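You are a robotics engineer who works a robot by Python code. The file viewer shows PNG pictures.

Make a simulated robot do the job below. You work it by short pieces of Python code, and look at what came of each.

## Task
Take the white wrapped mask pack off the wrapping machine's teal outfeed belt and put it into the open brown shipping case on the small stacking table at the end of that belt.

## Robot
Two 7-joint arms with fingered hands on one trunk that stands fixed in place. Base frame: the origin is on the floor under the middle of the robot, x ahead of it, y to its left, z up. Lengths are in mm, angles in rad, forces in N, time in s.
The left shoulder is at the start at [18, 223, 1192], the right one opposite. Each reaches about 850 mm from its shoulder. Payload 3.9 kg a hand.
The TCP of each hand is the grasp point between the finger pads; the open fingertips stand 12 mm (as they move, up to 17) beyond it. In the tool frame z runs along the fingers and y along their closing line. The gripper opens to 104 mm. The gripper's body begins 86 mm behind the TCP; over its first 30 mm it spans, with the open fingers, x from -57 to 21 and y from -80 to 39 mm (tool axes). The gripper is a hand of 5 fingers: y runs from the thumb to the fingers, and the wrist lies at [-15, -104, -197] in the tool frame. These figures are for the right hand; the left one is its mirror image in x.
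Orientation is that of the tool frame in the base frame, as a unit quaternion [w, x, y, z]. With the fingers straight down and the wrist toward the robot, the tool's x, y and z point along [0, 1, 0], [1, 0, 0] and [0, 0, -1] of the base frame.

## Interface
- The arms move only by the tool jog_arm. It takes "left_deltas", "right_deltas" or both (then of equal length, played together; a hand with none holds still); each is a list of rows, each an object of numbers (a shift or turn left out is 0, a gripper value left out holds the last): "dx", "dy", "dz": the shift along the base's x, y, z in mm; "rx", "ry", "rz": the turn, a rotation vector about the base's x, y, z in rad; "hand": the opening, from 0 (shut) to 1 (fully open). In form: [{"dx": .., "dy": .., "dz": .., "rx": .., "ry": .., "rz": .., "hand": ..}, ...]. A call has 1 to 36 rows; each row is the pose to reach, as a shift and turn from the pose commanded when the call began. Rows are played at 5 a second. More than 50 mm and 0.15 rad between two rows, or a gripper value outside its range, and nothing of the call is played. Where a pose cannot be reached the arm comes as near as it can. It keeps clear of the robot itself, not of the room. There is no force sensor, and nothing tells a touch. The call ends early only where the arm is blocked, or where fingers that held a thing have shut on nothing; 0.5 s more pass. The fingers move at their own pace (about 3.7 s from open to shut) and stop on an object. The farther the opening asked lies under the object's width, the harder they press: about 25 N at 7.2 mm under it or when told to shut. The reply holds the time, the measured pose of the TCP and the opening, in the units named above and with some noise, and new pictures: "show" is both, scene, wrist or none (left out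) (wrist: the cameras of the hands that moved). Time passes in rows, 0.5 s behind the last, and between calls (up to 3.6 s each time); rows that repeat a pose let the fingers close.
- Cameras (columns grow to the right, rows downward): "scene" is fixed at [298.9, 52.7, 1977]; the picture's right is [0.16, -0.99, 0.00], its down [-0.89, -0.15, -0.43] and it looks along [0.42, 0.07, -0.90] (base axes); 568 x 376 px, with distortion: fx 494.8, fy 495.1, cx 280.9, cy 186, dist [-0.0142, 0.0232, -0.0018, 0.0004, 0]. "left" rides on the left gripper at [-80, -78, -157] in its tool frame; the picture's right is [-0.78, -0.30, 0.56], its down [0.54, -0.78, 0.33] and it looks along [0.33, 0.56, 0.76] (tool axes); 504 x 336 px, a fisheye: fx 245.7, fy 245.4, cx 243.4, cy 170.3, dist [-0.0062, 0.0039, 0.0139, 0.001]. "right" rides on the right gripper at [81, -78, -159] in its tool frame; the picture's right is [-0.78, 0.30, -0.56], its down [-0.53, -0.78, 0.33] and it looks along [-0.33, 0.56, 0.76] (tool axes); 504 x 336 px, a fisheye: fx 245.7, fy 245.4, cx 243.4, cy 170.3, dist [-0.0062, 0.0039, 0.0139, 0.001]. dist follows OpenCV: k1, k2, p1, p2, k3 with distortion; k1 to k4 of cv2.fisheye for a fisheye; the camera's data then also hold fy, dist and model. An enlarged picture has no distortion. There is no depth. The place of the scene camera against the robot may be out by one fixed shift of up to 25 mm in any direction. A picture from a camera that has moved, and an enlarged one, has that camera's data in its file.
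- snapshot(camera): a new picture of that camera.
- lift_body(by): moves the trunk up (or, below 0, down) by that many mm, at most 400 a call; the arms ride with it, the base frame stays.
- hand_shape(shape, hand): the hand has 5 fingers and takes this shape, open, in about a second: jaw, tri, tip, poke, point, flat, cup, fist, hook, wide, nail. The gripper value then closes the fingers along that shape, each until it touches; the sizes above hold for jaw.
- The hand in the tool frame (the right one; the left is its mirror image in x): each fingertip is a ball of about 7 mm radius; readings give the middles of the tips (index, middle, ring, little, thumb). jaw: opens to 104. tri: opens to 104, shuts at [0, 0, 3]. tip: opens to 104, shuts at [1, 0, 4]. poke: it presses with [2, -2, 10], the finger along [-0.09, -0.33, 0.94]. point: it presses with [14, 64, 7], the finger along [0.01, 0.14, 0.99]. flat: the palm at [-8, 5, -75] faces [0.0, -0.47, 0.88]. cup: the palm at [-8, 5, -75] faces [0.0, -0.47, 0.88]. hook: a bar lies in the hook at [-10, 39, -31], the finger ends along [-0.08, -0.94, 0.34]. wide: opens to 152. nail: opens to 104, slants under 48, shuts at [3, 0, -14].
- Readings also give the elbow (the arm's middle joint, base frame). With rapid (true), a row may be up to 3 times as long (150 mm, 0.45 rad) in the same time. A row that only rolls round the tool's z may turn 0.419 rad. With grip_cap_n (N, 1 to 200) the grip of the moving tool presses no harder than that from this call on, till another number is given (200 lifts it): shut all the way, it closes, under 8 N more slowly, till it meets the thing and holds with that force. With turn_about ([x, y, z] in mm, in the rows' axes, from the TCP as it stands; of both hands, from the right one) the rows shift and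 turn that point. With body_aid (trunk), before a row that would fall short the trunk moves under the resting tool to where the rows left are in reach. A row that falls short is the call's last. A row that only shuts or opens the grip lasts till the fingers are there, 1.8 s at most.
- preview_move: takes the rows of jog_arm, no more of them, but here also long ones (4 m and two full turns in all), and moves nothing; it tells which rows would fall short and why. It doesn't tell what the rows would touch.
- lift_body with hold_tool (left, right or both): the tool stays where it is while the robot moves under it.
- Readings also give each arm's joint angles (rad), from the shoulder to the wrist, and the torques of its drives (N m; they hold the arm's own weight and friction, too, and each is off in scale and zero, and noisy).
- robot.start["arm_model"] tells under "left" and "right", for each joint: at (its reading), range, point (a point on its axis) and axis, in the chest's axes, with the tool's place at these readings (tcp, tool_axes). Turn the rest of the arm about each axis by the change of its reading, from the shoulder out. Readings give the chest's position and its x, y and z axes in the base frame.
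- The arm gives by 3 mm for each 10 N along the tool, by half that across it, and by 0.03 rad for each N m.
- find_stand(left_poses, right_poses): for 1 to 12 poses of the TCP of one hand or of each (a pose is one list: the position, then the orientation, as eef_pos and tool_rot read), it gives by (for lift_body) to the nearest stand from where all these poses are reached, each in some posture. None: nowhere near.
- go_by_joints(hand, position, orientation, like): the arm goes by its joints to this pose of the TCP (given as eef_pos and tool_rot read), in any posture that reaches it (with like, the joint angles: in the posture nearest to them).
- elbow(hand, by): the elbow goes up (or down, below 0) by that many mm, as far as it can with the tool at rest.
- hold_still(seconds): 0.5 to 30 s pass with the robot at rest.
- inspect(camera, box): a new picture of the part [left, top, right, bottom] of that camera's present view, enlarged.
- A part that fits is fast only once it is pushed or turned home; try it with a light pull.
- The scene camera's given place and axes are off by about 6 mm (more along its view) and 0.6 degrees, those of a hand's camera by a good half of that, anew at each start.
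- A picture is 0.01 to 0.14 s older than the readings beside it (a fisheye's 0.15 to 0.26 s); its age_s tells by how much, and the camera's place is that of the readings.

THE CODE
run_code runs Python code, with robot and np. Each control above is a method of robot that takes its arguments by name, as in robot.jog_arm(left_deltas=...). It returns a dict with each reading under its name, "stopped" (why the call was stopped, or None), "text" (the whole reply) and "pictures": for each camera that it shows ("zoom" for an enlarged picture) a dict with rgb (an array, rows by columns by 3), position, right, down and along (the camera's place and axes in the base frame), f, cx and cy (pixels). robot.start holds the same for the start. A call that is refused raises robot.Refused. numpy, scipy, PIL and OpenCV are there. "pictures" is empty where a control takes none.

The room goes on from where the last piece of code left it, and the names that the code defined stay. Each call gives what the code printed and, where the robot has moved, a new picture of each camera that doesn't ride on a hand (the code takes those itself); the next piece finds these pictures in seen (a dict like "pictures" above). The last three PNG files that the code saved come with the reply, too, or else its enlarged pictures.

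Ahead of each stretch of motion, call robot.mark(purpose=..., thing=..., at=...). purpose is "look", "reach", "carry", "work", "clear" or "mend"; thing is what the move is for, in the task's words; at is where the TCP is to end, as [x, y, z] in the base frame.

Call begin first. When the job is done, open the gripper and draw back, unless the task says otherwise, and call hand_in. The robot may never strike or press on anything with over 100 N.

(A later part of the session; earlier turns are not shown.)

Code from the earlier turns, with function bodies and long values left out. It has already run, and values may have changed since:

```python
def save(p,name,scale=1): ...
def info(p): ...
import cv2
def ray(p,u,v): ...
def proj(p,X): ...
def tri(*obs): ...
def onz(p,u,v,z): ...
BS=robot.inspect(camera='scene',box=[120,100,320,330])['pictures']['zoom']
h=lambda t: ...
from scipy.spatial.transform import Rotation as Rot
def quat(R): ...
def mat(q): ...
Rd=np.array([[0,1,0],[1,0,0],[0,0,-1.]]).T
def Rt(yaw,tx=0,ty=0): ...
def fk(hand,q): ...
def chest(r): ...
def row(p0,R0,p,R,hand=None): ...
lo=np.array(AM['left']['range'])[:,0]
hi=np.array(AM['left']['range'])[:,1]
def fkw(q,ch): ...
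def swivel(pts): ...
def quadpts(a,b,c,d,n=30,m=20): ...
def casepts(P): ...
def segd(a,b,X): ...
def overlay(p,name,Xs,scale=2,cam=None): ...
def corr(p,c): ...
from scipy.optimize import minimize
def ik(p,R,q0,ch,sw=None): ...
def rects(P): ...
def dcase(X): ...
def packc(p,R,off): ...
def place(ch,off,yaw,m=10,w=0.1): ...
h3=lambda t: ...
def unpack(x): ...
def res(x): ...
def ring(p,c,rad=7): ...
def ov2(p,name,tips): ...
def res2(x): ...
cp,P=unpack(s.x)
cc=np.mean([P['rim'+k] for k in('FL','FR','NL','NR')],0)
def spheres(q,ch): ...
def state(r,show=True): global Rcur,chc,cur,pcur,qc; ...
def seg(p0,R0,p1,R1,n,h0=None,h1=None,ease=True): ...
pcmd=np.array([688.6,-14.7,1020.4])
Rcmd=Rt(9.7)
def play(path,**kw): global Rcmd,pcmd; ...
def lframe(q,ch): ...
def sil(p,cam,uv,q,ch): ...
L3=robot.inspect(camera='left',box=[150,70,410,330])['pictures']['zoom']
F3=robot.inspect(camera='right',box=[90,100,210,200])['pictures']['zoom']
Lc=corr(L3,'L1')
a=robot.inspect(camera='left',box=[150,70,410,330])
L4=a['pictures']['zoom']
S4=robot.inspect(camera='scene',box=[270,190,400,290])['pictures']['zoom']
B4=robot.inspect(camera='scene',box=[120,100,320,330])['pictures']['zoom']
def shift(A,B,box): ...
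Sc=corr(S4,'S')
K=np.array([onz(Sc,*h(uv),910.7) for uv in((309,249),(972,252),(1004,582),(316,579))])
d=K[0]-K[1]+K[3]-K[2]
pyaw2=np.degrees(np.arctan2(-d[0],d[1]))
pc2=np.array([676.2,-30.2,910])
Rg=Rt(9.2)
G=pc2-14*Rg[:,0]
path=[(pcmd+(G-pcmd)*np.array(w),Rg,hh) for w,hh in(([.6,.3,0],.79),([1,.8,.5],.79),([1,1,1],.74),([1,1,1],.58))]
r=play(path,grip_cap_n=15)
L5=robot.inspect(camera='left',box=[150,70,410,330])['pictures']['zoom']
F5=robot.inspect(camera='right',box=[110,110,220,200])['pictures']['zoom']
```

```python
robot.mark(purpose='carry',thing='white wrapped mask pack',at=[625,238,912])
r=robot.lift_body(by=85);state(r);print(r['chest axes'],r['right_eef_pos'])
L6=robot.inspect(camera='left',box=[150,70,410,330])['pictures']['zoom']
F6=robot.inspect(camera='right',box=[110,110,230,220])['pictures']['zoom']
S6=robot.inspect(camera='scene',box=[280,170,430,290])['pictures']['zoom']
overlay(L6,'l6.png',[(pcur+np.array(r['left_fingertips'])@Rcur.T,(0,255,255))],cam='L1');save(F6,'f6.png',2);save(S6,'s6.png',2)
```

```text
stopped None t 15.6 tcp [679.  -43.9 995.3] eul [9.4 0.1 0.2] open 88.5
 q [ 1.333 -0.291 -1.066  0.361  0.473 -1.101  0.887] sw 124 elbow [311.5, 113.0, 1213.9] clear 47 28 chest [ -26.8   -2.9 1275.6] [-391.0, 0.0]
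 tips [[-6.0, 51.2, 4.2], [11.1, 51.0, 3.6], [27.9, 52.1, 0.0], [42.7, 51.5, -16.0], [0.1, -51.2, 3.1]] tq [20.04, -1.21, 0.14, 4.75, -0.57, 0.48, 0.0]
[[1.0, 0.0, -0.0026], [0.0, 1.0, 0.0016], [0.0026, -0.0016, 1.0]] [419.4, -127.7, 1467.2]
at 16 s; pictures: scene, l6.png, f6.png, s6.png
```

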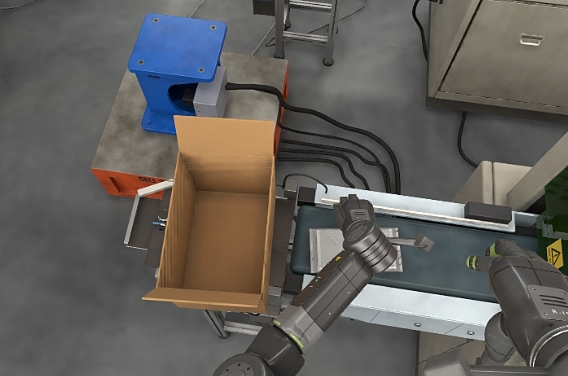

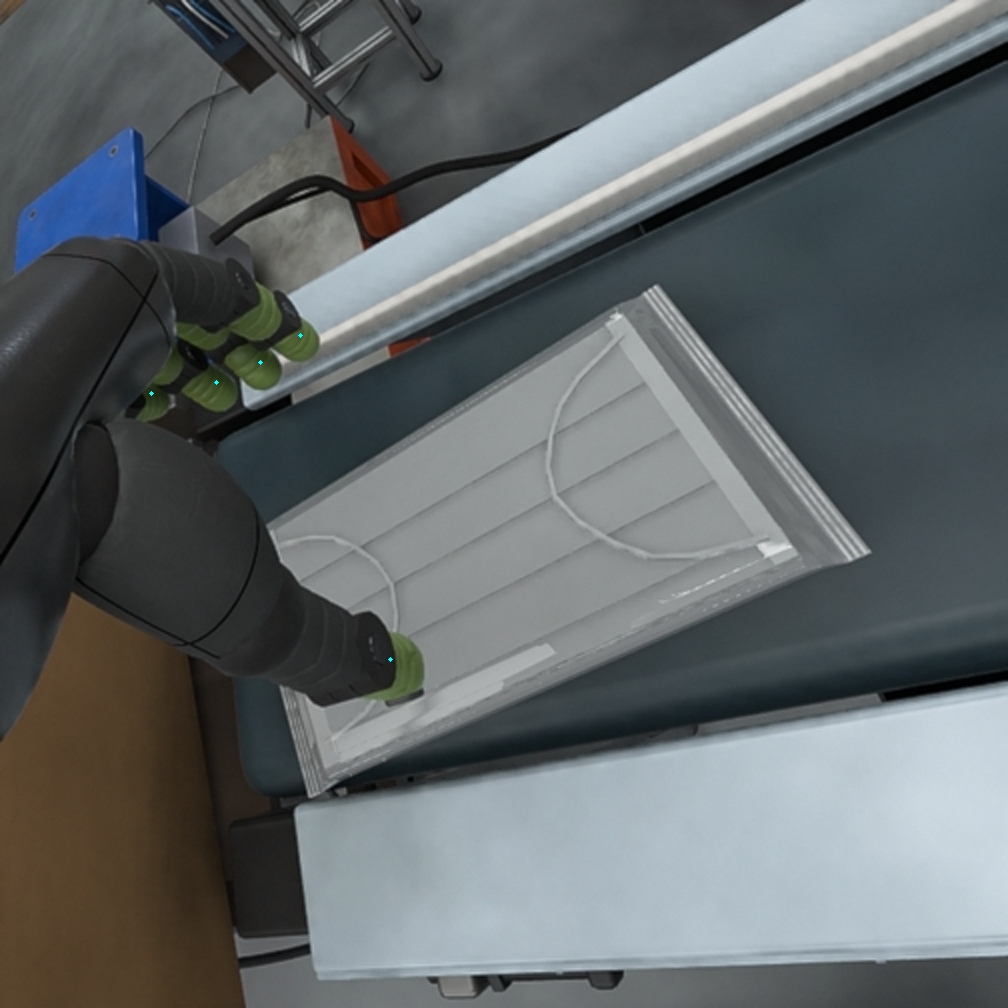

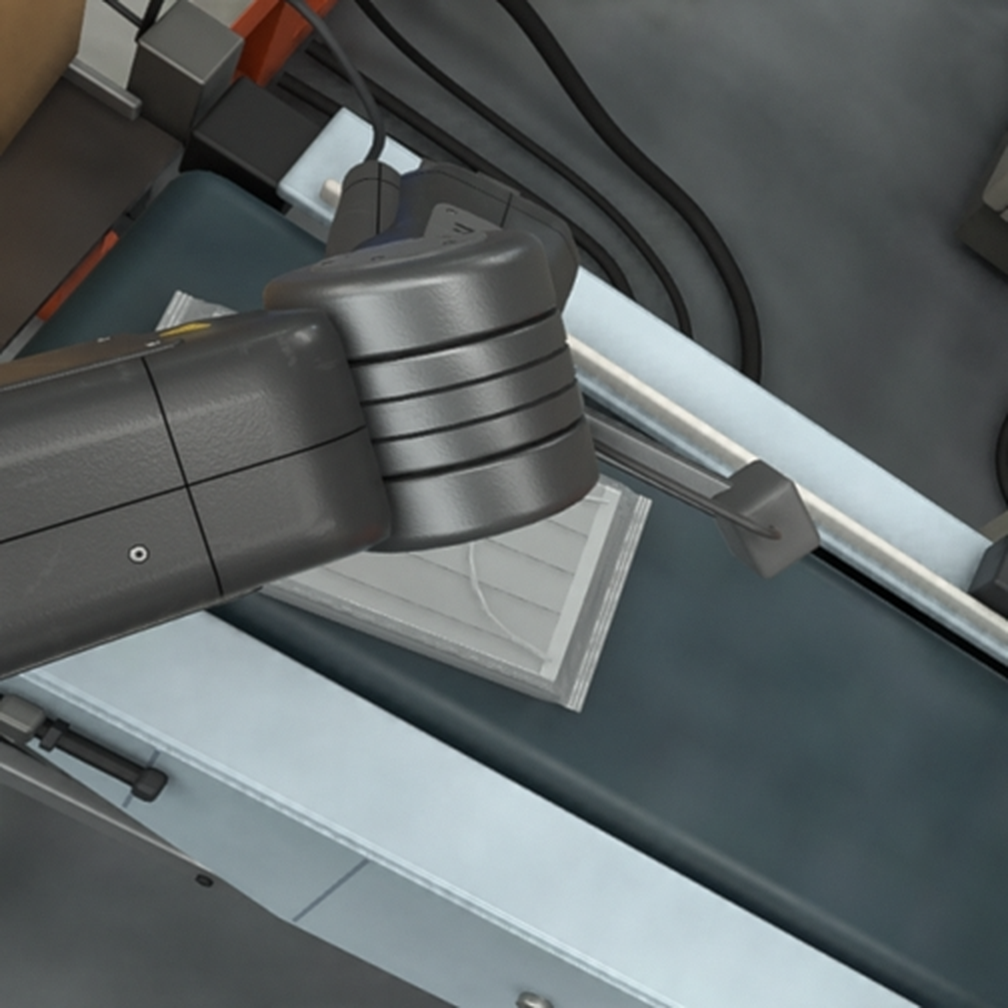

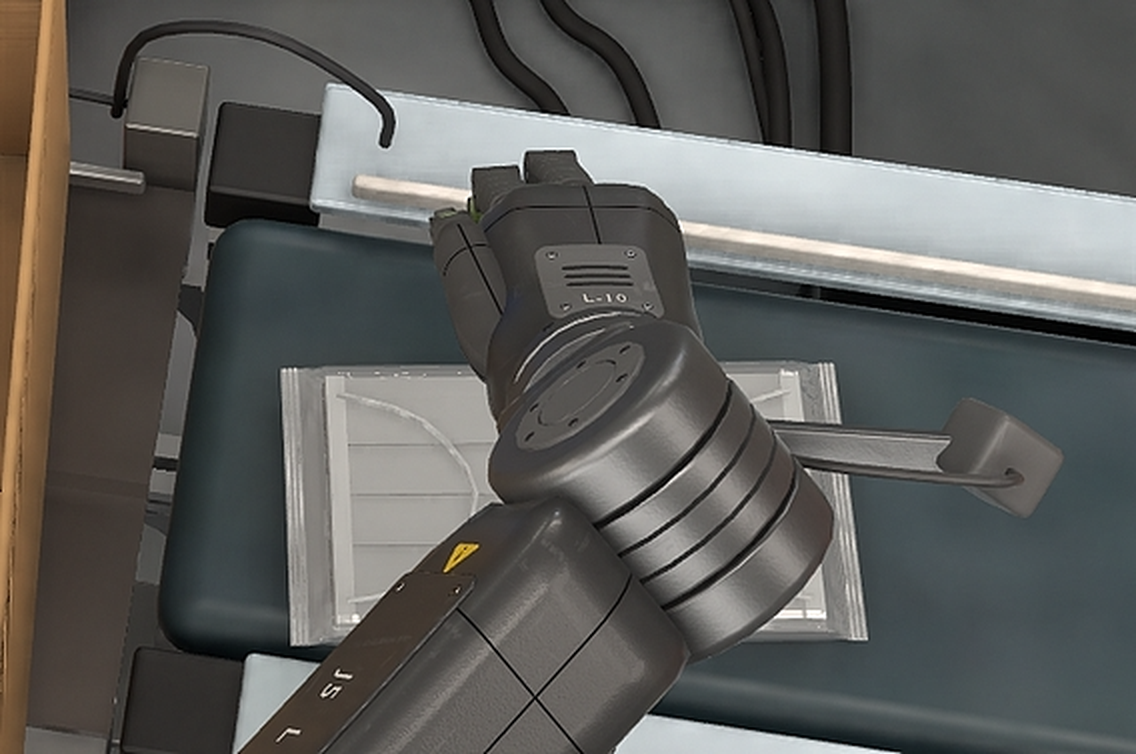

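```python
Sc=corr(S6,'S');Lc=corr(L6,'L1');Fc=corr(F6,'R')
K=np.array([onz(Sc,*h(uv),910) for uv in((279,368),(834,362),(868,640),(291,646))]);print(K)
print(tri((Sc,*h((834,362))),(Lc,*h((659,284))),(Fc,*h((652,500)))),tri((Sc,*h((868,640))),(Lc,*h((872,552))),(Fc,*h((580,712)))),tri((Sc,*h((291,646))),(Lc,*h((309,798)))))
print([onz(Lc,*h(uv),910) for uv in((659,284),(872,552),(309,798))])
pc3=K.mean(0);d=K[0]-K[1]+K[3]-K[2];pyaw3=np.degrees(np.arctan2(-d[0],d[1]));print(pc3,pyaw3)
pcmd=pcur.copy();pcmd[:2]=G[:2]
for off in(-10,0,5,10):
    g=np.array([*(pc3-off*Rt(pyaw3)[:,0])[:2],913]);q=qc;o=[]
    for sw in(124,100,140):
        q,e=ik(g,Rt(pyaw3),q,chc,sw);X,rr,p,R,pts=spheres(q,chc);o.append((sw,round(e,1),round((dcase(X)-rr[:,None]).min())))
    print(off,np.round(g),round(q[3],2),o,robot.preview_move(left_deltas=[row(pcmd,Rcmd,g,Rt(pyaw3))])['text'].split('\n')[0])
```

```text
[[ 701.4   59.4  910. ]
 [ 737.3 -142.   910. ]
 [ 634.1 -160.3  910. ]
 [ 598.6   40.8  910. ]]
(array([ 741.5, -144.1,  899.1]), [0.2, 0.5, 0.3]) (array([ 634.2, -161.3,  907.5]), [0.8, 0.8, 0.4]) (array([598.6,  40.6, 908.2]), [0.6, 0.6])
[array([ 735.4, -143.9,  910. ]), array([ 633.6, -161.8,  910. ]), array([598.1,  38.9, 910. ])]
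[667.85  -50.525 910.   ] 10.059131659254792
-10 [666. -41. 913.] 0.2 [(124, np.float64(0.0), 51), (100, np.float64(0.0), 48), (140, np.float64(0.0), 55)] every row is in reach
0 [668. -51. 913.] 0.13 [(124, np.float64(4.0), 63), (100, np.float64(4.0), 63), (140, np.float64(4.0), 63)] left hand would fall short: row 1 (row 1: joint 2 at its end (1 is at the shoulder); short by 21.0 mm and 0.0 rad; the last pose is in reach with the trunk moved by -50.0 mm; with body_aid the robot looks for a place from which the rows are in reach)
5 [669. -55. 913.] 0.13 [(124, np.float64(6.1), 65), (100, np.float64(6.1), 65), (140, np.float64(6.1), 65)] left hand would fall short: row 1 (row 1: joint 2 at its end (1 is at the shoulder); short by 31.0 mm and 0.0 rad; the last pose is in reach with the trunk moved by -50.0 mm; with body_aid the robot looks for a place from which the rows are in reach)
10 [670. -60. 913.] 0.13 [(124, np.float64(8.3), 66), (100, np.float64(8.3), 66), (140, np.float64(8.3), 66)] left hand would fall short: row 1 (row 1: joint 2 at its end (1 is at the shoulder); short by 42.0 mm and 0.0 rad; the last pose is in reach with the trunk moved by -50.0 mm; with body_aid the robot looks for a place from which the rows are in reach)
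at 16 s; pictures: scene
```

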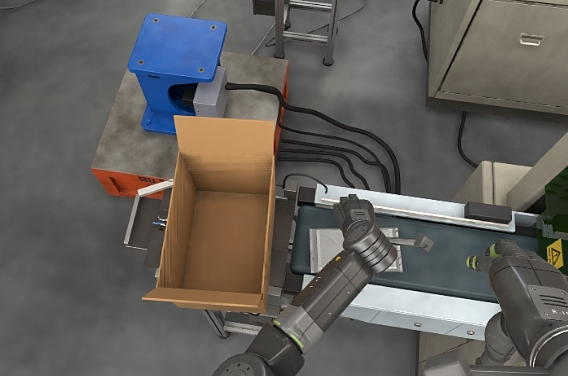

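```python
pc3=np.array([667.3,-51.3,910]);Rg=Rt(10.1,0,-6);print(np.round(Rg@[15,-104,-197]))
G=pc3-2*Rt(10.1)[:,0];G[2]=912.8
path=seg(pcmd,Rcmd,G,Rg,8,.8,.8)
path=[(np.array([*(pcmd+(G-pcmd)*min(1,(i+1)/4))[:2],pcmd[2]+(G[2]-pcmd[2])*u]),Rot.from_rotvec(Rot.from_matrix(Rg@Rcmd.T).as_rotvec()*min(1,(i+1)/4)).as_matrix()@Rcmd,.8) for i,u in enumerate((.04,.13,.27,.44,.62,.79,.93,1))]
t=robot.preview_move(left_deltas=[row(pcmd,Rcmd,*w) for w in path])['text'];print(t)
q,e=ik(G,Rg,qc,chc);X,rr,p,R,pts=spheres(q,chc);print(np.round(q,2),(dcase(X)-rr[:,None]).min())
if t.startswith('every row'):
    robot.mark(purpose='mend',thing='white wrapped mask pack',at=np.round(G).tolist())
    r=play(path)
    L7=robot.inspect(camera='left',box=[150,70,410,330])['pictures']['zoom']
    overlay(L7,'l7.png',[(K,(255,0,0)),(pcur+np.array(r['left_fingertips'])@Rcur.T,(0,255,255))],cam='L1')
```

```text
[-109.   17.  194.]
every row is in reach
left fingertips at the last pose, as now bent (base frame): [[718.0, -50.0, 911.0], [715.0, -33.0, 909.0], [713.0, -16.0, 911.0], [710.0, 0.0, 925.0], [616.0, -62.0, 911.0]]
[ 1.18 -0.27 -1.09  0.37  0.43 -0.92  1.  ] 38.72780559242531
stopped None t 17.7 tcp [667.6 -51.7 913.4] eul [ 9.8  0.1 -5.9] open 117.3
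 q [ 1.241 -0.244 -1.398  0.377  0.714 -0.888  1.065] sw 108 elbow [306.6, 126.9, 1179.0] clear 29 27 chest [ -26.6   -1.4 1275.8] [-391.0, 0.0]
 tips [[-5.7, 65.9, -0.3], [11.6, 68.4, -0.7], [27.9, 69.5, -4.9], [43.7, 65.7, -25.2], [-0.4, -68.1, -2.3]] tq [18.99, -1.91, 0.45, 3.16, -0.7, 0.47, 0.01]
at 18 s; pictures: scene, l7.png
```

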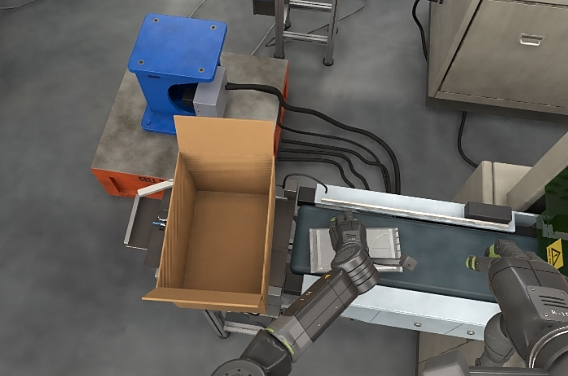

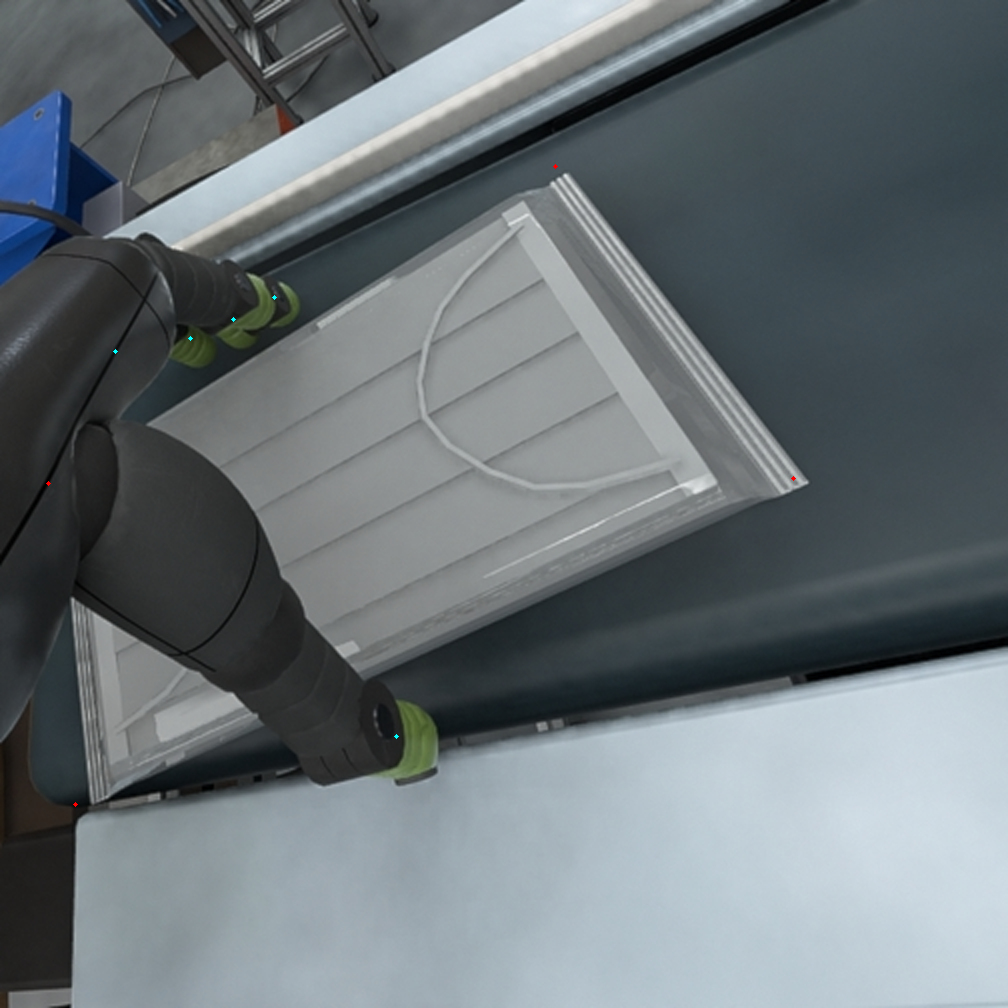

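```python
r=play([(pcmd,Rcmd,0.0)],grip_cap_n=12)
L8=robot.inspect(camera='left',box=[150,70,410,330])['pictures']['zoom']
overlay(L8,'l8.png',[(K,(255,0,0)),(pcur+np.array(r['left_fingertips'])@Rcur.T,(0,255,255))],cam='L1')
```

```text
stopped None t 23.3 tcp [667.4 -51.5 913.7] eul [ 9.8  0.2 -6. ] open 64.6
 q [ 1.241 -0.244 -1.396  0.377  0.714 -0.89   1.063] sw 108 elbow [306.6, 126.9, 1179.0] clear 29 27 chest [ -26.8   -1.4 1275.8] [-391.0, 0.0]
 tips [[-5.7, 53.4, 4.8], [10.9, 2.1, 3.2], [28.3, 17.1, 2.1], [43.7, 56.7, -18.9], [-0.9, -48.4, 4.6]] tq [19.19, -2.12, 0.74, 3.06, -0.61, 0.51, -0.12]
at 24 s; pictures: scene, l8.png
```

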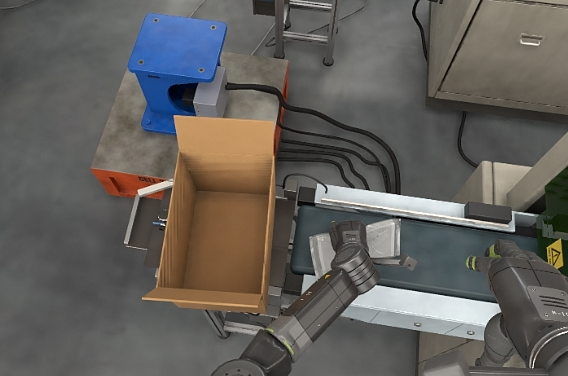

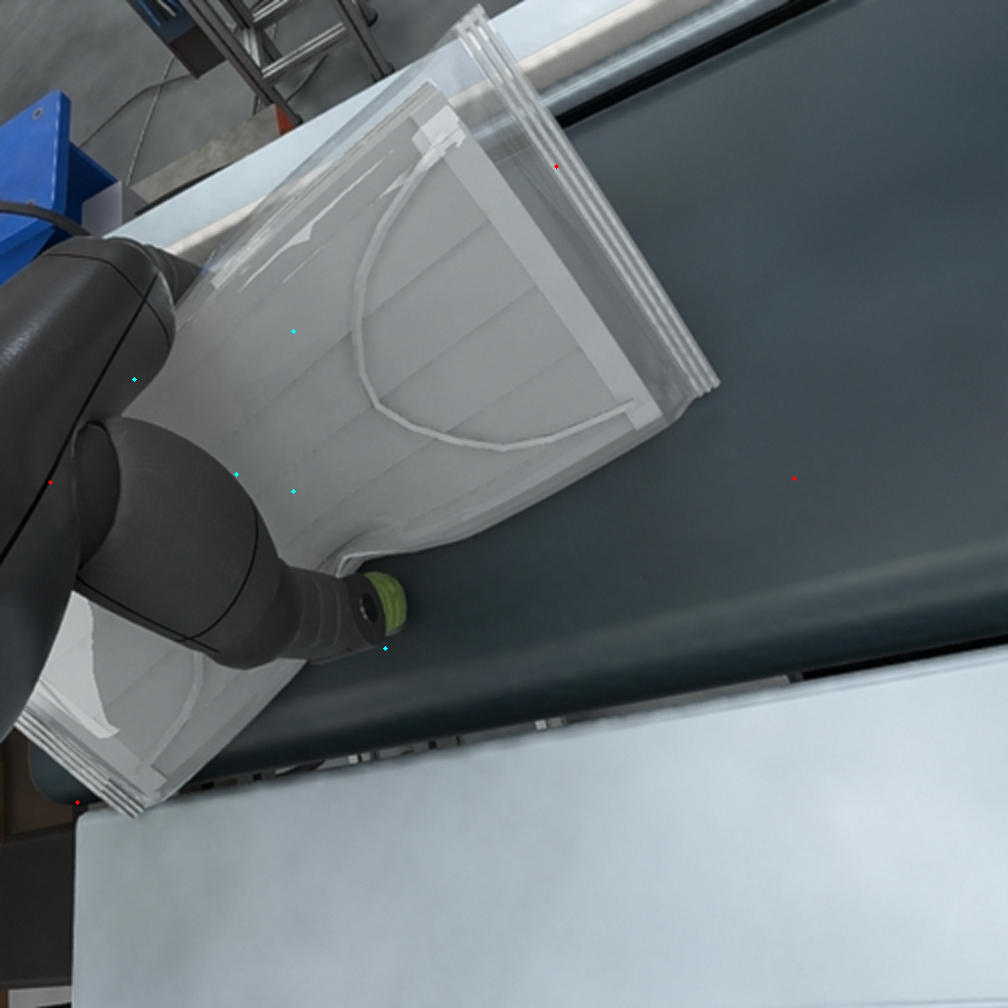

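```python
a=robot.snapshot(camera='left');print(a['text'][:600]);L9=a['pictures']['left']
S9=robot.inspect(camera='scene',box=[280,180,430,300])['pictures']['zoom']
F9=robot.inspect(camera='right',box=[110,110,230,220])['pictures']['zoom']
save(L9,'l9.png',2);save(S9,'s9.png',2);save(F9,'f9.png',2)
```

```text
taken
at 25 s; pictures: l9.png, s9.png, f9.png
```

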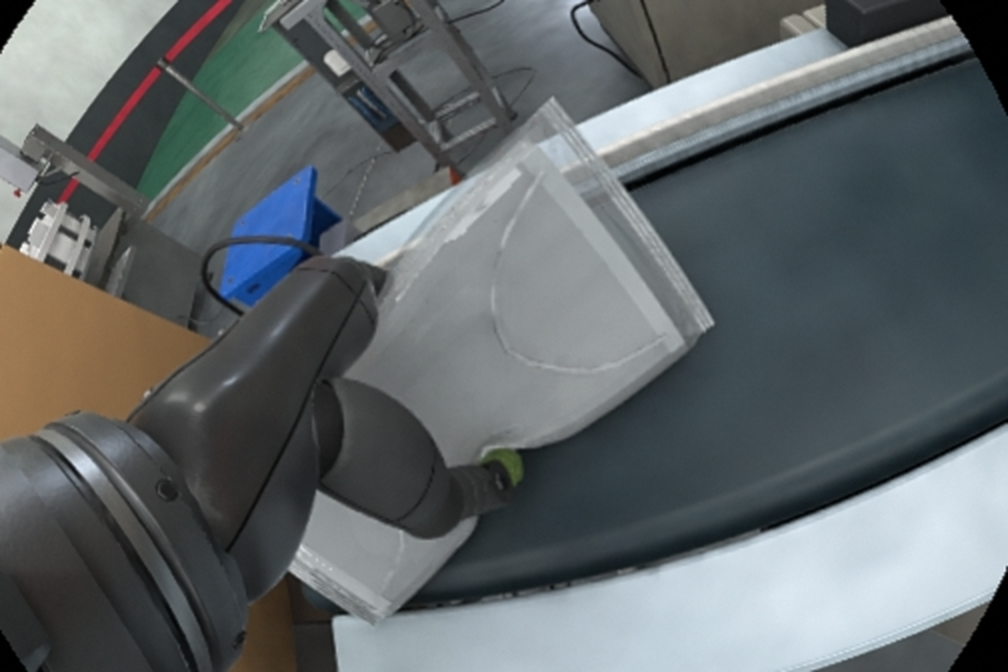

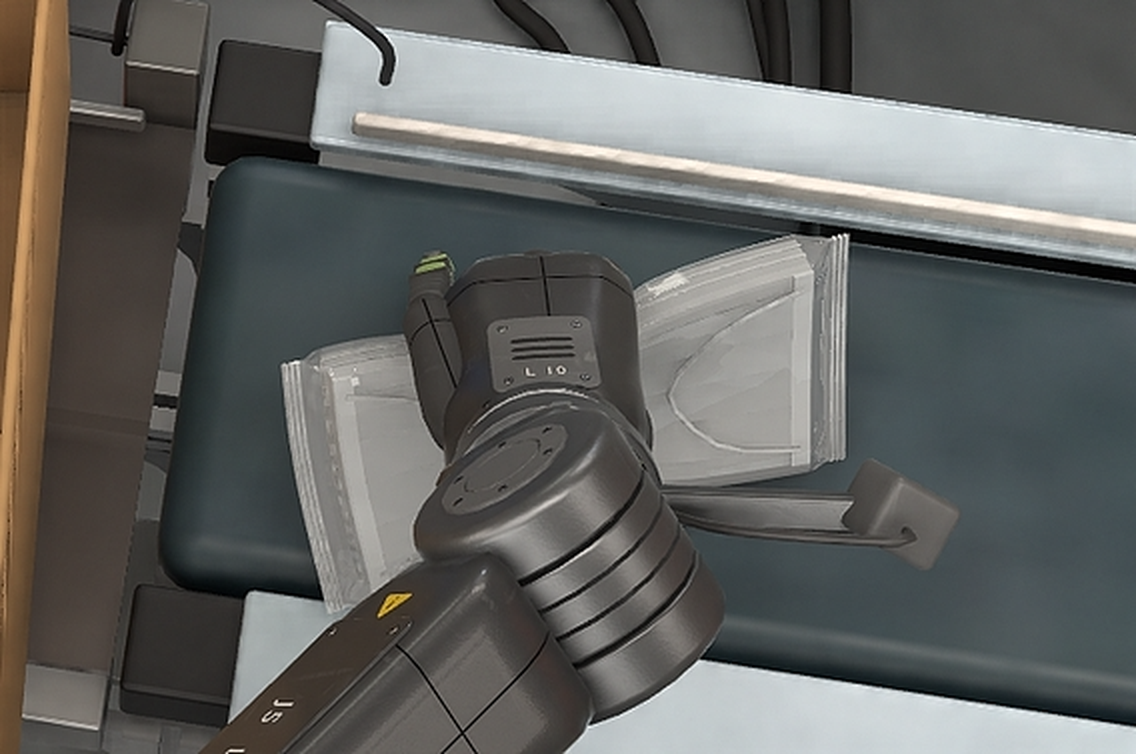

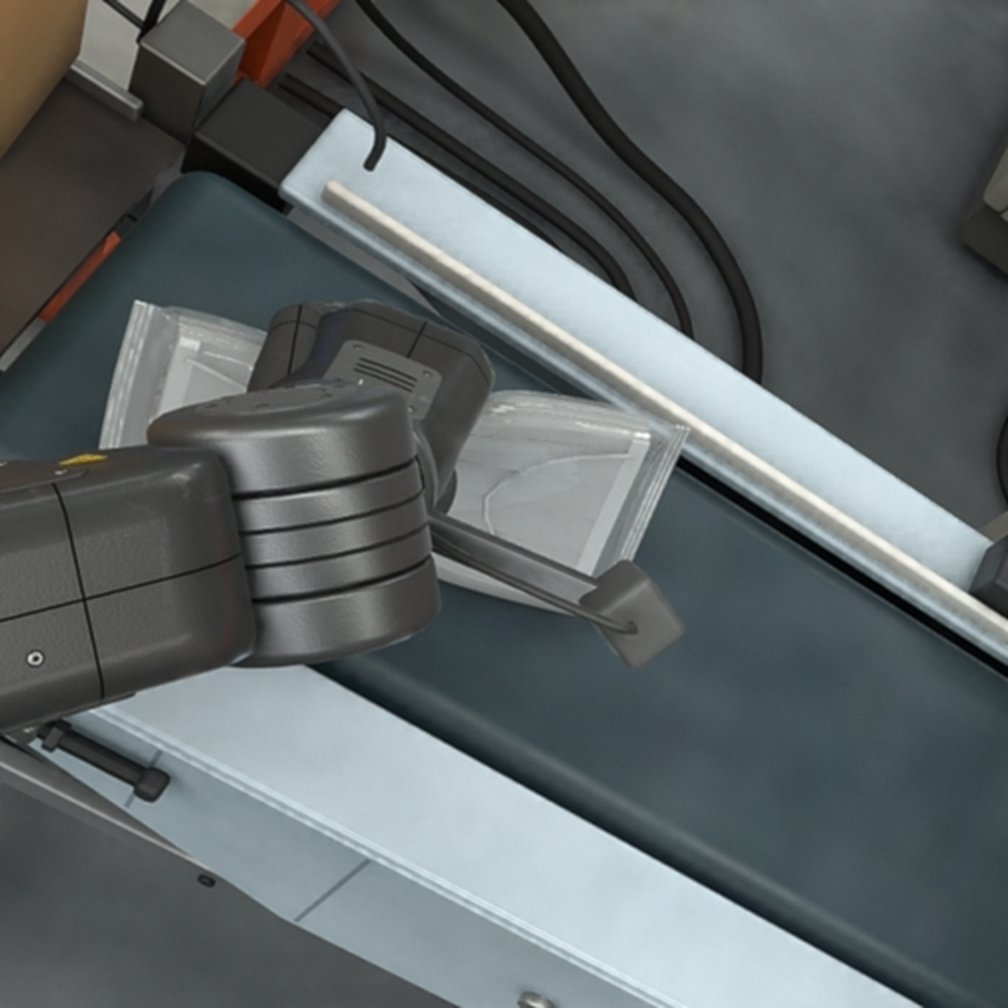

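```python
Sc=corr(S9,'S');Lc=corr(L9,'L1');Fc=corr(F9,'R')
KK=[tri((Sc,*h((281,362))),(Fc,*h((135,300)))),tri((Sc,*h((849,234))),(Fc,*h((689,428))),(Lc,*h((553,96)))),tri((Sc,*h((846,458))),(Lc,*h((714,323)))),tri((Sc,*h((328,613))),(Lc,*h((374,624))))]
for X,e in KK:print(X,e,np.round((X-pcur)@Rcur))
robot.mark(purpose='carry',thing='white wrapped mask pack',at=[625,238,912])
r=play(seg(pcmd,Rcmd,pcmd+[0,0,45],Rcmd,5))
L10=robot.snapshot(camera='left')['pictures']['left']
S10=robot.inspect(camera='scene',box=[280,180,430,300])['pictures']['zoom']
F10=robot.inspect(camera='right',box=[110,110,230,220])['pictures']['zoom']
save(L10,'l10.png',2);save(S10,'s10.png',2);save(F10,'f10.png',2)
```

```text
[653.4  57.2 978.8] [1.8, 1.8] [102.   5. -76.]
[ 728.8 -130.2  988.8] [0.8, 2.1, 1.4] [-95.  47. -66.]
[ 684.6 -154.3  887.7] [0.5, 0.5] [-101.   -0.   37.]
[592.1  25.8 898.9] [1.2, 1.2] [ 90. -61.   6.]
stopped None t 26.2 tcp [667.7 -52.1 960.1] eul [10.   0.1 -5.9] open 22.8
 q [ 1.293 -0.166 -1.372  0.565  0.709 -1.023  1.101] sw 108 elbow [317.5, 151.0, 1194.5] clear 16 27 chest [ -26.6   -1.3 1275.8] [-391.0, 0.0]
 tips [[-5.2, 25.8, 3.5], [11.3, -1.1, 3.8], [28.6, 3.5, -0.8], [42.5, 47.4, -13.8], [-2.8, -18.1, 1.0]] tq [19.95, -2.32, 2.14, 3.22, -0.57, 0.51, -0.1]
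at 28 s; pictures: scene, l10.png, s10.png, f10.png
```

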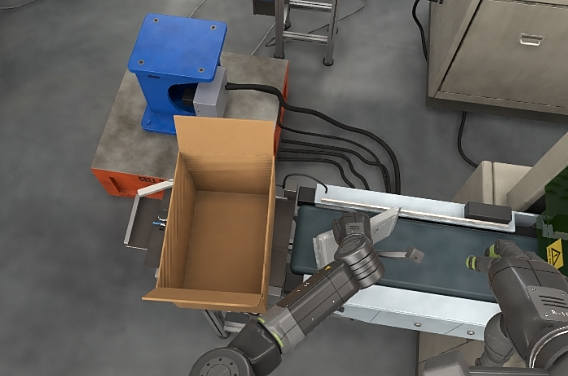

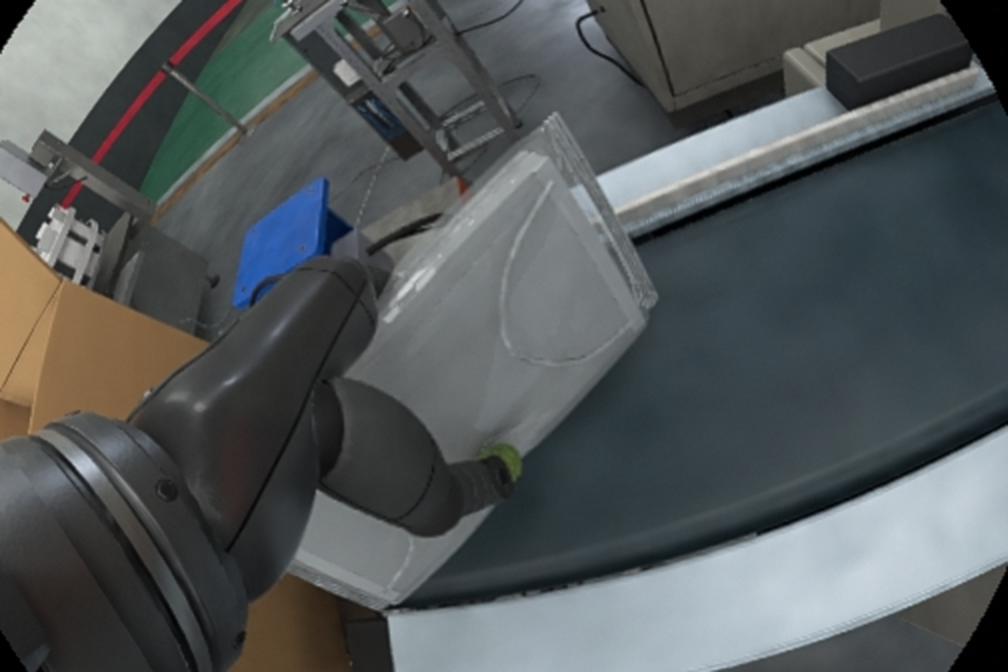

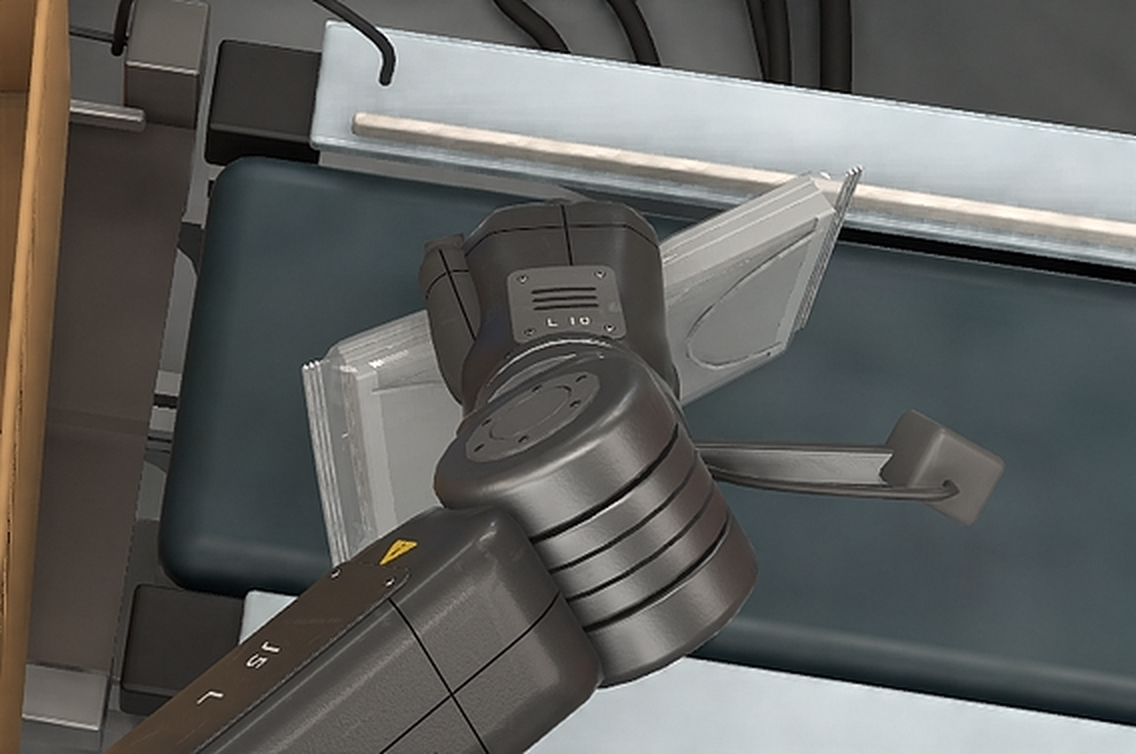

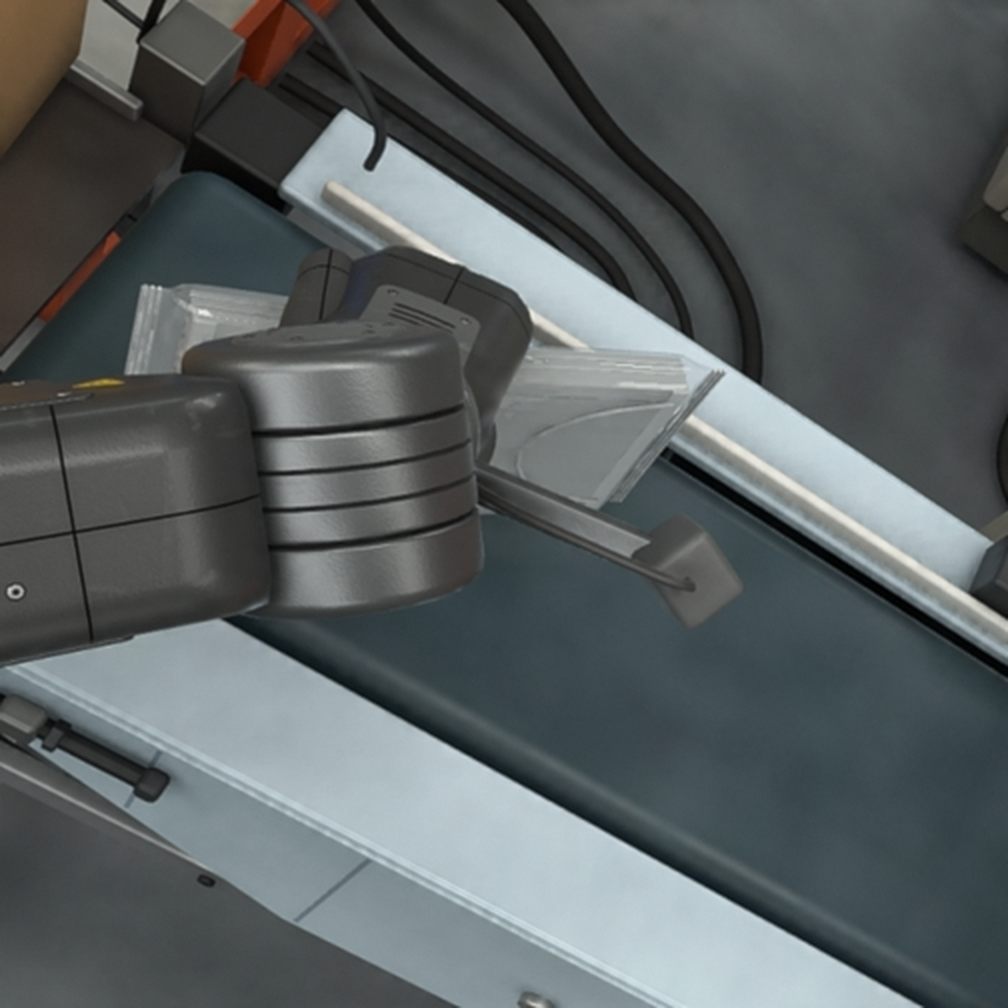

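```python
Sc=corr(S10,'S');Lc=corr(L10,'L1');Fc=corr(F10,'R')
KK=[tri((Sc,*h((303,364))),(Fc,*h((141,286)))),tri((Sc,*h((862,167))),(Fc,*h((724,372))),(Lc,*h((557,112)))),tri((Sc,*h((805,326))),(Lc,*h((657,298))),(Fc,*h((621,502))))]
for X,e in KK:print(X,e,np.round((X-pcur)@Rcur))
o,d=ray(Lc,*h((383,611)))
for s_ in range(200,300,10):
    X=o+d*s_;print(np.round((X-pcur)@Rcur),np.round(X),round(np.linalg.norm(X-KK[0][0])),round(np.linalg.norm(X-KK[2][0])))
L11=robot.inspect(camera='left',box=[120,45,390,315])['pictures']['zoom']
S11=robot.inspect(camera='scene',box=[280,180,430,300])['pictures']['zoom']
T11=robot.inspect(camera='left',box=[205,185,295,275])['pictures']['zoom']
save(L11,'l11.png',2);save(S11,'s11.png',2);save(T11,'t11.png',2)
```

```text
[ 636.4   50.7 1026.2] [2.3, 2.3] [ 99. -13. -77.]
[ 740.3 -127.6 1020.6] [0.5, 2.8, 2.9] [-93.  58. -51.]
[ 733.1 -134.3  890.7] [1.5, 1.6, 2.8] [-85.  50.  78.]
[ 55. -61. -20.] [598.  -6. 975.] 86 204
[ 63. -59. -13.] [598.   0. 967.] 87 205
[ 70. -58.  -6.] [598.   7. 959.] 89 207
[ 77. -57.   1.] [598.  13. 952.] 92 209
[ 84. -56.   7.] [598.  20. 944.] 96 211
[ 91. -55.  14.] [598.  26. 936.] 101 214
[ 98. -54.  21.] [598.  32. 929.] 106 218
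[105. -53.  28.] [598.  39. 921.] 112 222
[112. -51.  35.] [598.  45. 914.] 119 226
[119. -50.  42.] [598.  52. 906.] 126 230
at 28 s; pictures: l11.png, s11.png, t11.png
```

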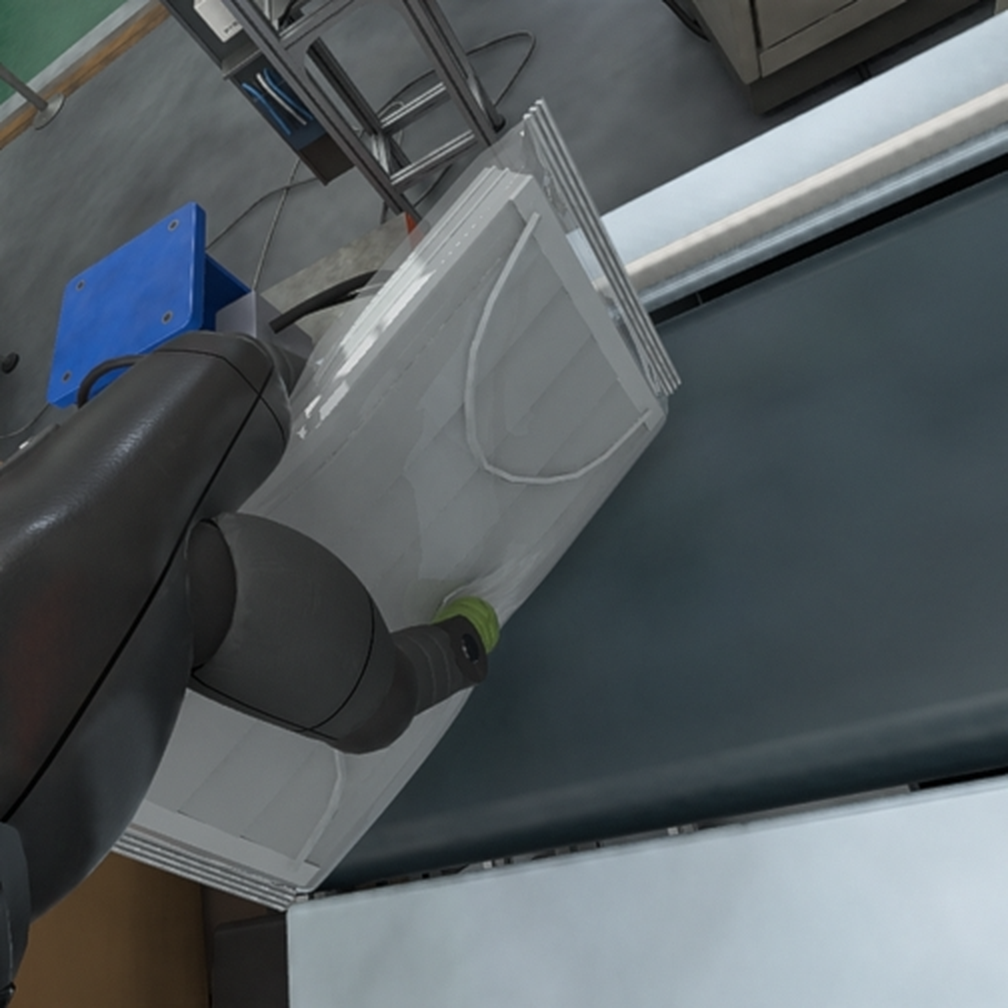

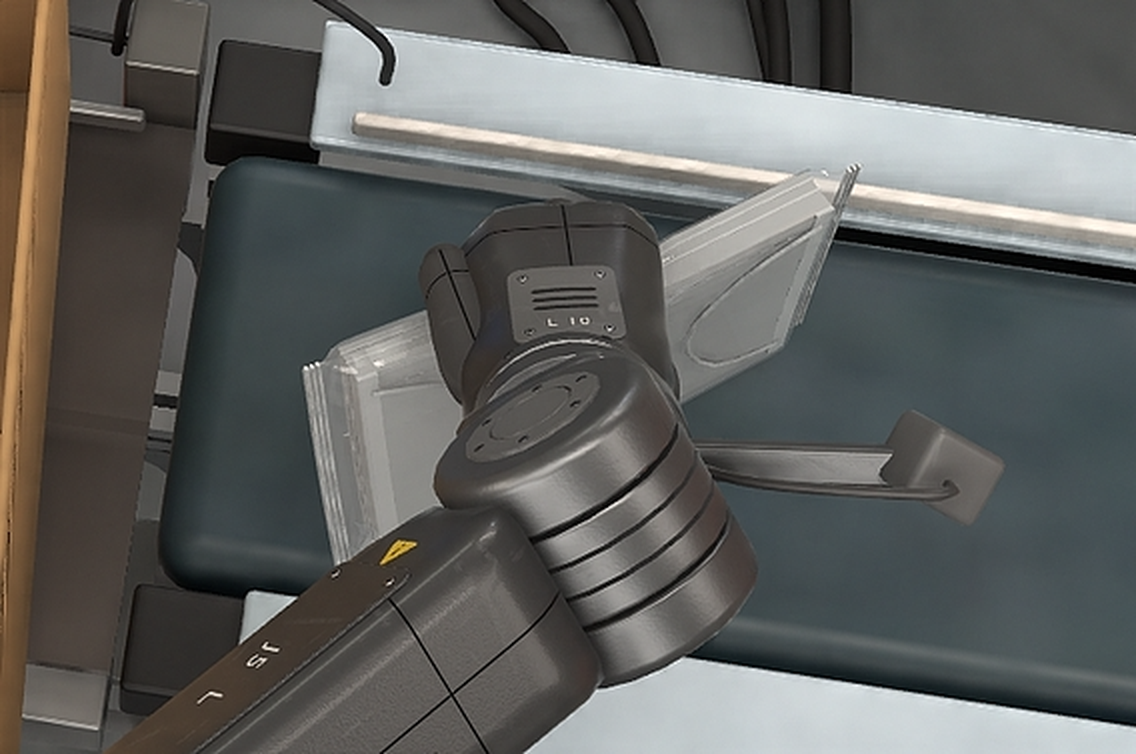

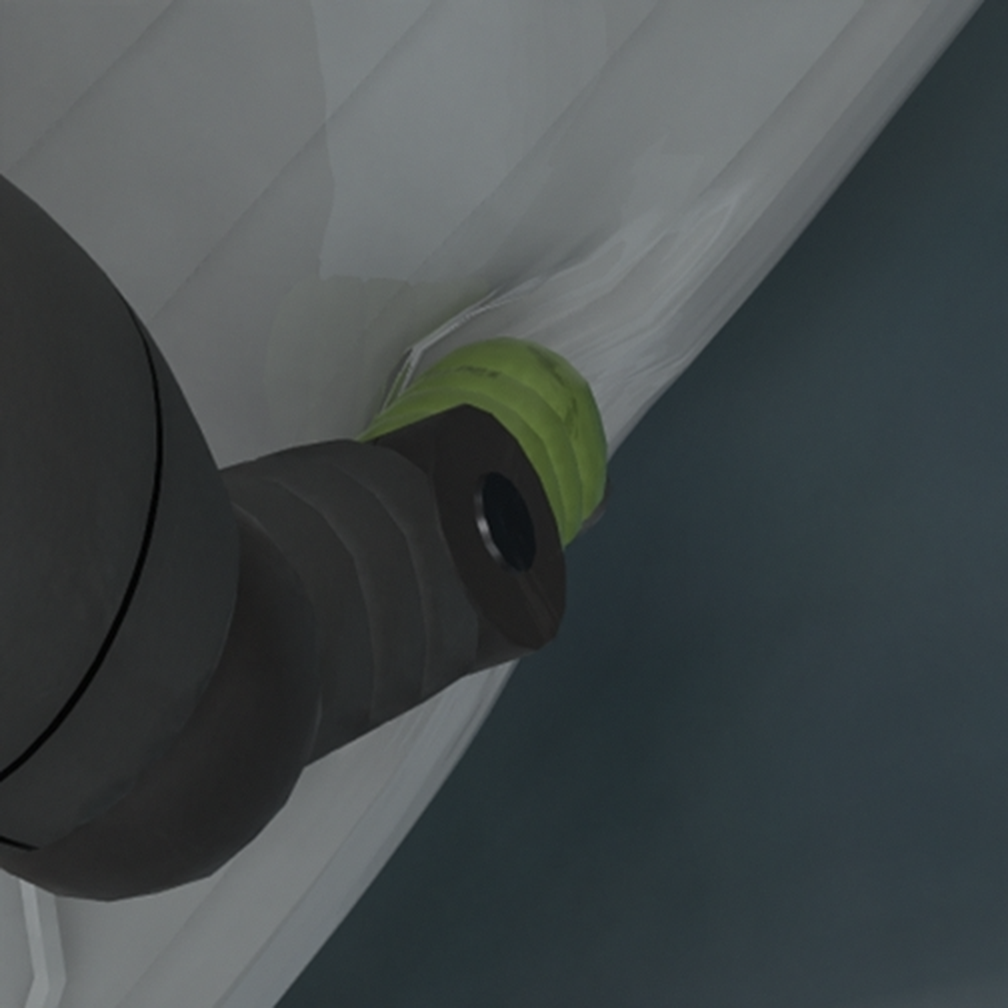

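```python
PK=np.array([[99,-13,-75],[-93,58,-51],[-85,38,50],[93,-55,17.]])
nrm=np.cross(PK[0]-PK[2],PK[1]-PK[3]);nrm/=np.linalg.norm(nrm)
PKb=np.vstack([PK,PK*.94+PK.mean(0)*.06+9*nrm,PK*.94+PK.mean(0)*.06-9*nrm])
HS=np.array([[-6,50,3,9],[28,50,0,9],[45,50,-16,9],[-12,60,-30,10],[20,60,-30,10],[48,56,-40,10],[-5,36,-65,18],[40,36,-65,18],[0,-50,3,9],[0,-54,-30,13],[0,-50,-70,20],[15,-20,-95,42],[15,-56,-133,40],[15,-71,-153,40],[15,-104,-197,48],[-78,-82,-163,24]],float)
def spheres(q,ch):
    p,R,pts=fkw(q,ch);t=np.linspace(0.1,1,14)[:,None];u=np.linspace(0.2,1,5)[:,None]
    X=np.vstack([p+HS[:,:3]@R.T,pts[5]*(1-t)+pts[4]*t,pts[4]*(1-u)+pts[3]*u]);r=np.concatenate([HS[:,3],39+0*t[:,0],[43,43,44,50,62]]);return X,r,p,R,pts
d=P['rimFL']-P['rimNL']+P['rimFR']-P['rimNR'];cyaw=np.arctan2(d[1],d[0]);ca=np.array([np.cos(cyaw),np.sin(cyaw),0]);cb=np.array([-ca[1],ca[0],0]);print(cc,np.degrees(cyaw))
FLOOR=875
def eul(R):return np.round(Rot.from_matrix(Rd.T@R).as_euler('ZXY',degrees=True)*[-1,1,1])
def place(sw,m=12):
    qi,e=ik(np.array([620,230,1020.]),Rt(72,25),qc,chc,sw)
    def cons(q):
        X,r,p,R,pts=spheres(q,chc);K=p+PKb@R.T
        return np.concatenate([(dcase(X)-r[:,None]-m).ravel(),140-m-np.abs((K-cc)@ca),93-m-np.abs((K-cc)@cb),K[:,2]-FLOOR,[swivel(pts)-sw]])/50
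    def obj(q):
        p,R,_=fkw(q,chc);K=p+PK@R.T;b=(K[2:]-cc)@cb
        return (K[:,2].mean()+0.02*((b+40)**2).sum()+0.004*(K[2,2]-K[3,2])**2)/50
    s=minimize(obj,qi,method='SLSQP',constraints={'type':'ineq','fun':cons},bounds=list(zip(lo+.06,hi-.06)),options={'maxiter':200})
    X,r,p,R,pts=spheres(s.x,chc);K=p+PK@R.T
    print(sw,s.success,'q',np.round(s.x,2),'tcp',np.round(p),'eul',eul(R),'wrist',np.round(pts[5]),'a',np.round((K-cc)@ca),'b',np.round((K-cc)@cb),'z',np.round(K[:,2]))
    return s.x
QS={sw:place(sw) for sw in(110,90,75,60,50,42)}
```

```text
[ 626.60354032  236.22052741 1089.48190987] 5.777976680896891
110 True q [ 1.31  0.45 -1.17  0.85  1.15 -1.44  1.72] tcp [ 647.  225. 1000.] eul [ 71.  34. -13.] wrist [ 598.  262. 1215.] a [-76. 128. 111. -87.] b [ 50.  33. -39. -38.] z [1049. 1026.  954. 1000.]
90 True q [ 1.41  0.35 -1.57  0.73  1.3  -1.35  1.76] tcp [646. 218. 960.] eul [73. 26. -7.] wrist [ 607.  220. 1180.] a [-75. 128. 107. -90.] b [ 36.  19. -39. -42.] z [1022.  990.  907.  959.]
75 True q [ 1.48  0.37 -1.85  0.81  1.48 -1.17  1.84] tcp [648. 219. 942.] eul [ 71.  25. -10.] wrist [ 596.  222. 1159.] a [-76. 128. 112. -88.] b [ 38.  19. -40. -41.] z [998. 978. 895. 935.]
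60 True q [ 1.56  0.36 -2.13  0.87  1.67 -1.    1.9 ] tcp [642. 218. 924.] eul [ 70.  25. -12.] wrist [ 584.  223. 1141.] a [-84. 121. 107. -94.] b [ 38.  20. -40. -40.] z [978. 963. 880. 915.]
50 True q [ 1.6   0.33 -2.31  0.87  1.83 -0.86  1.9 ] tcp [651. 220. 918.] eul [ 69.  25. -16.] wrist [ 583.  231. 1130.] a [-77. 128. 118. -84.] b [ 40.  23. -40. -41.] z [964. 960. 879. 904.]
42 True q [ 1.64  0.31 -2.46  0.91  1.93 -0.74  1.92] tcp [652. 221. 914.] eul [ 68.  26. -18.] wrist [ 576.  235. 1124.] a [-77. 128. 121. -81.] b [ 42.  25. -40. -40.] z [956. 959. 879. 897.]
at 28 s; pictures: none, as the robot has not moved
```

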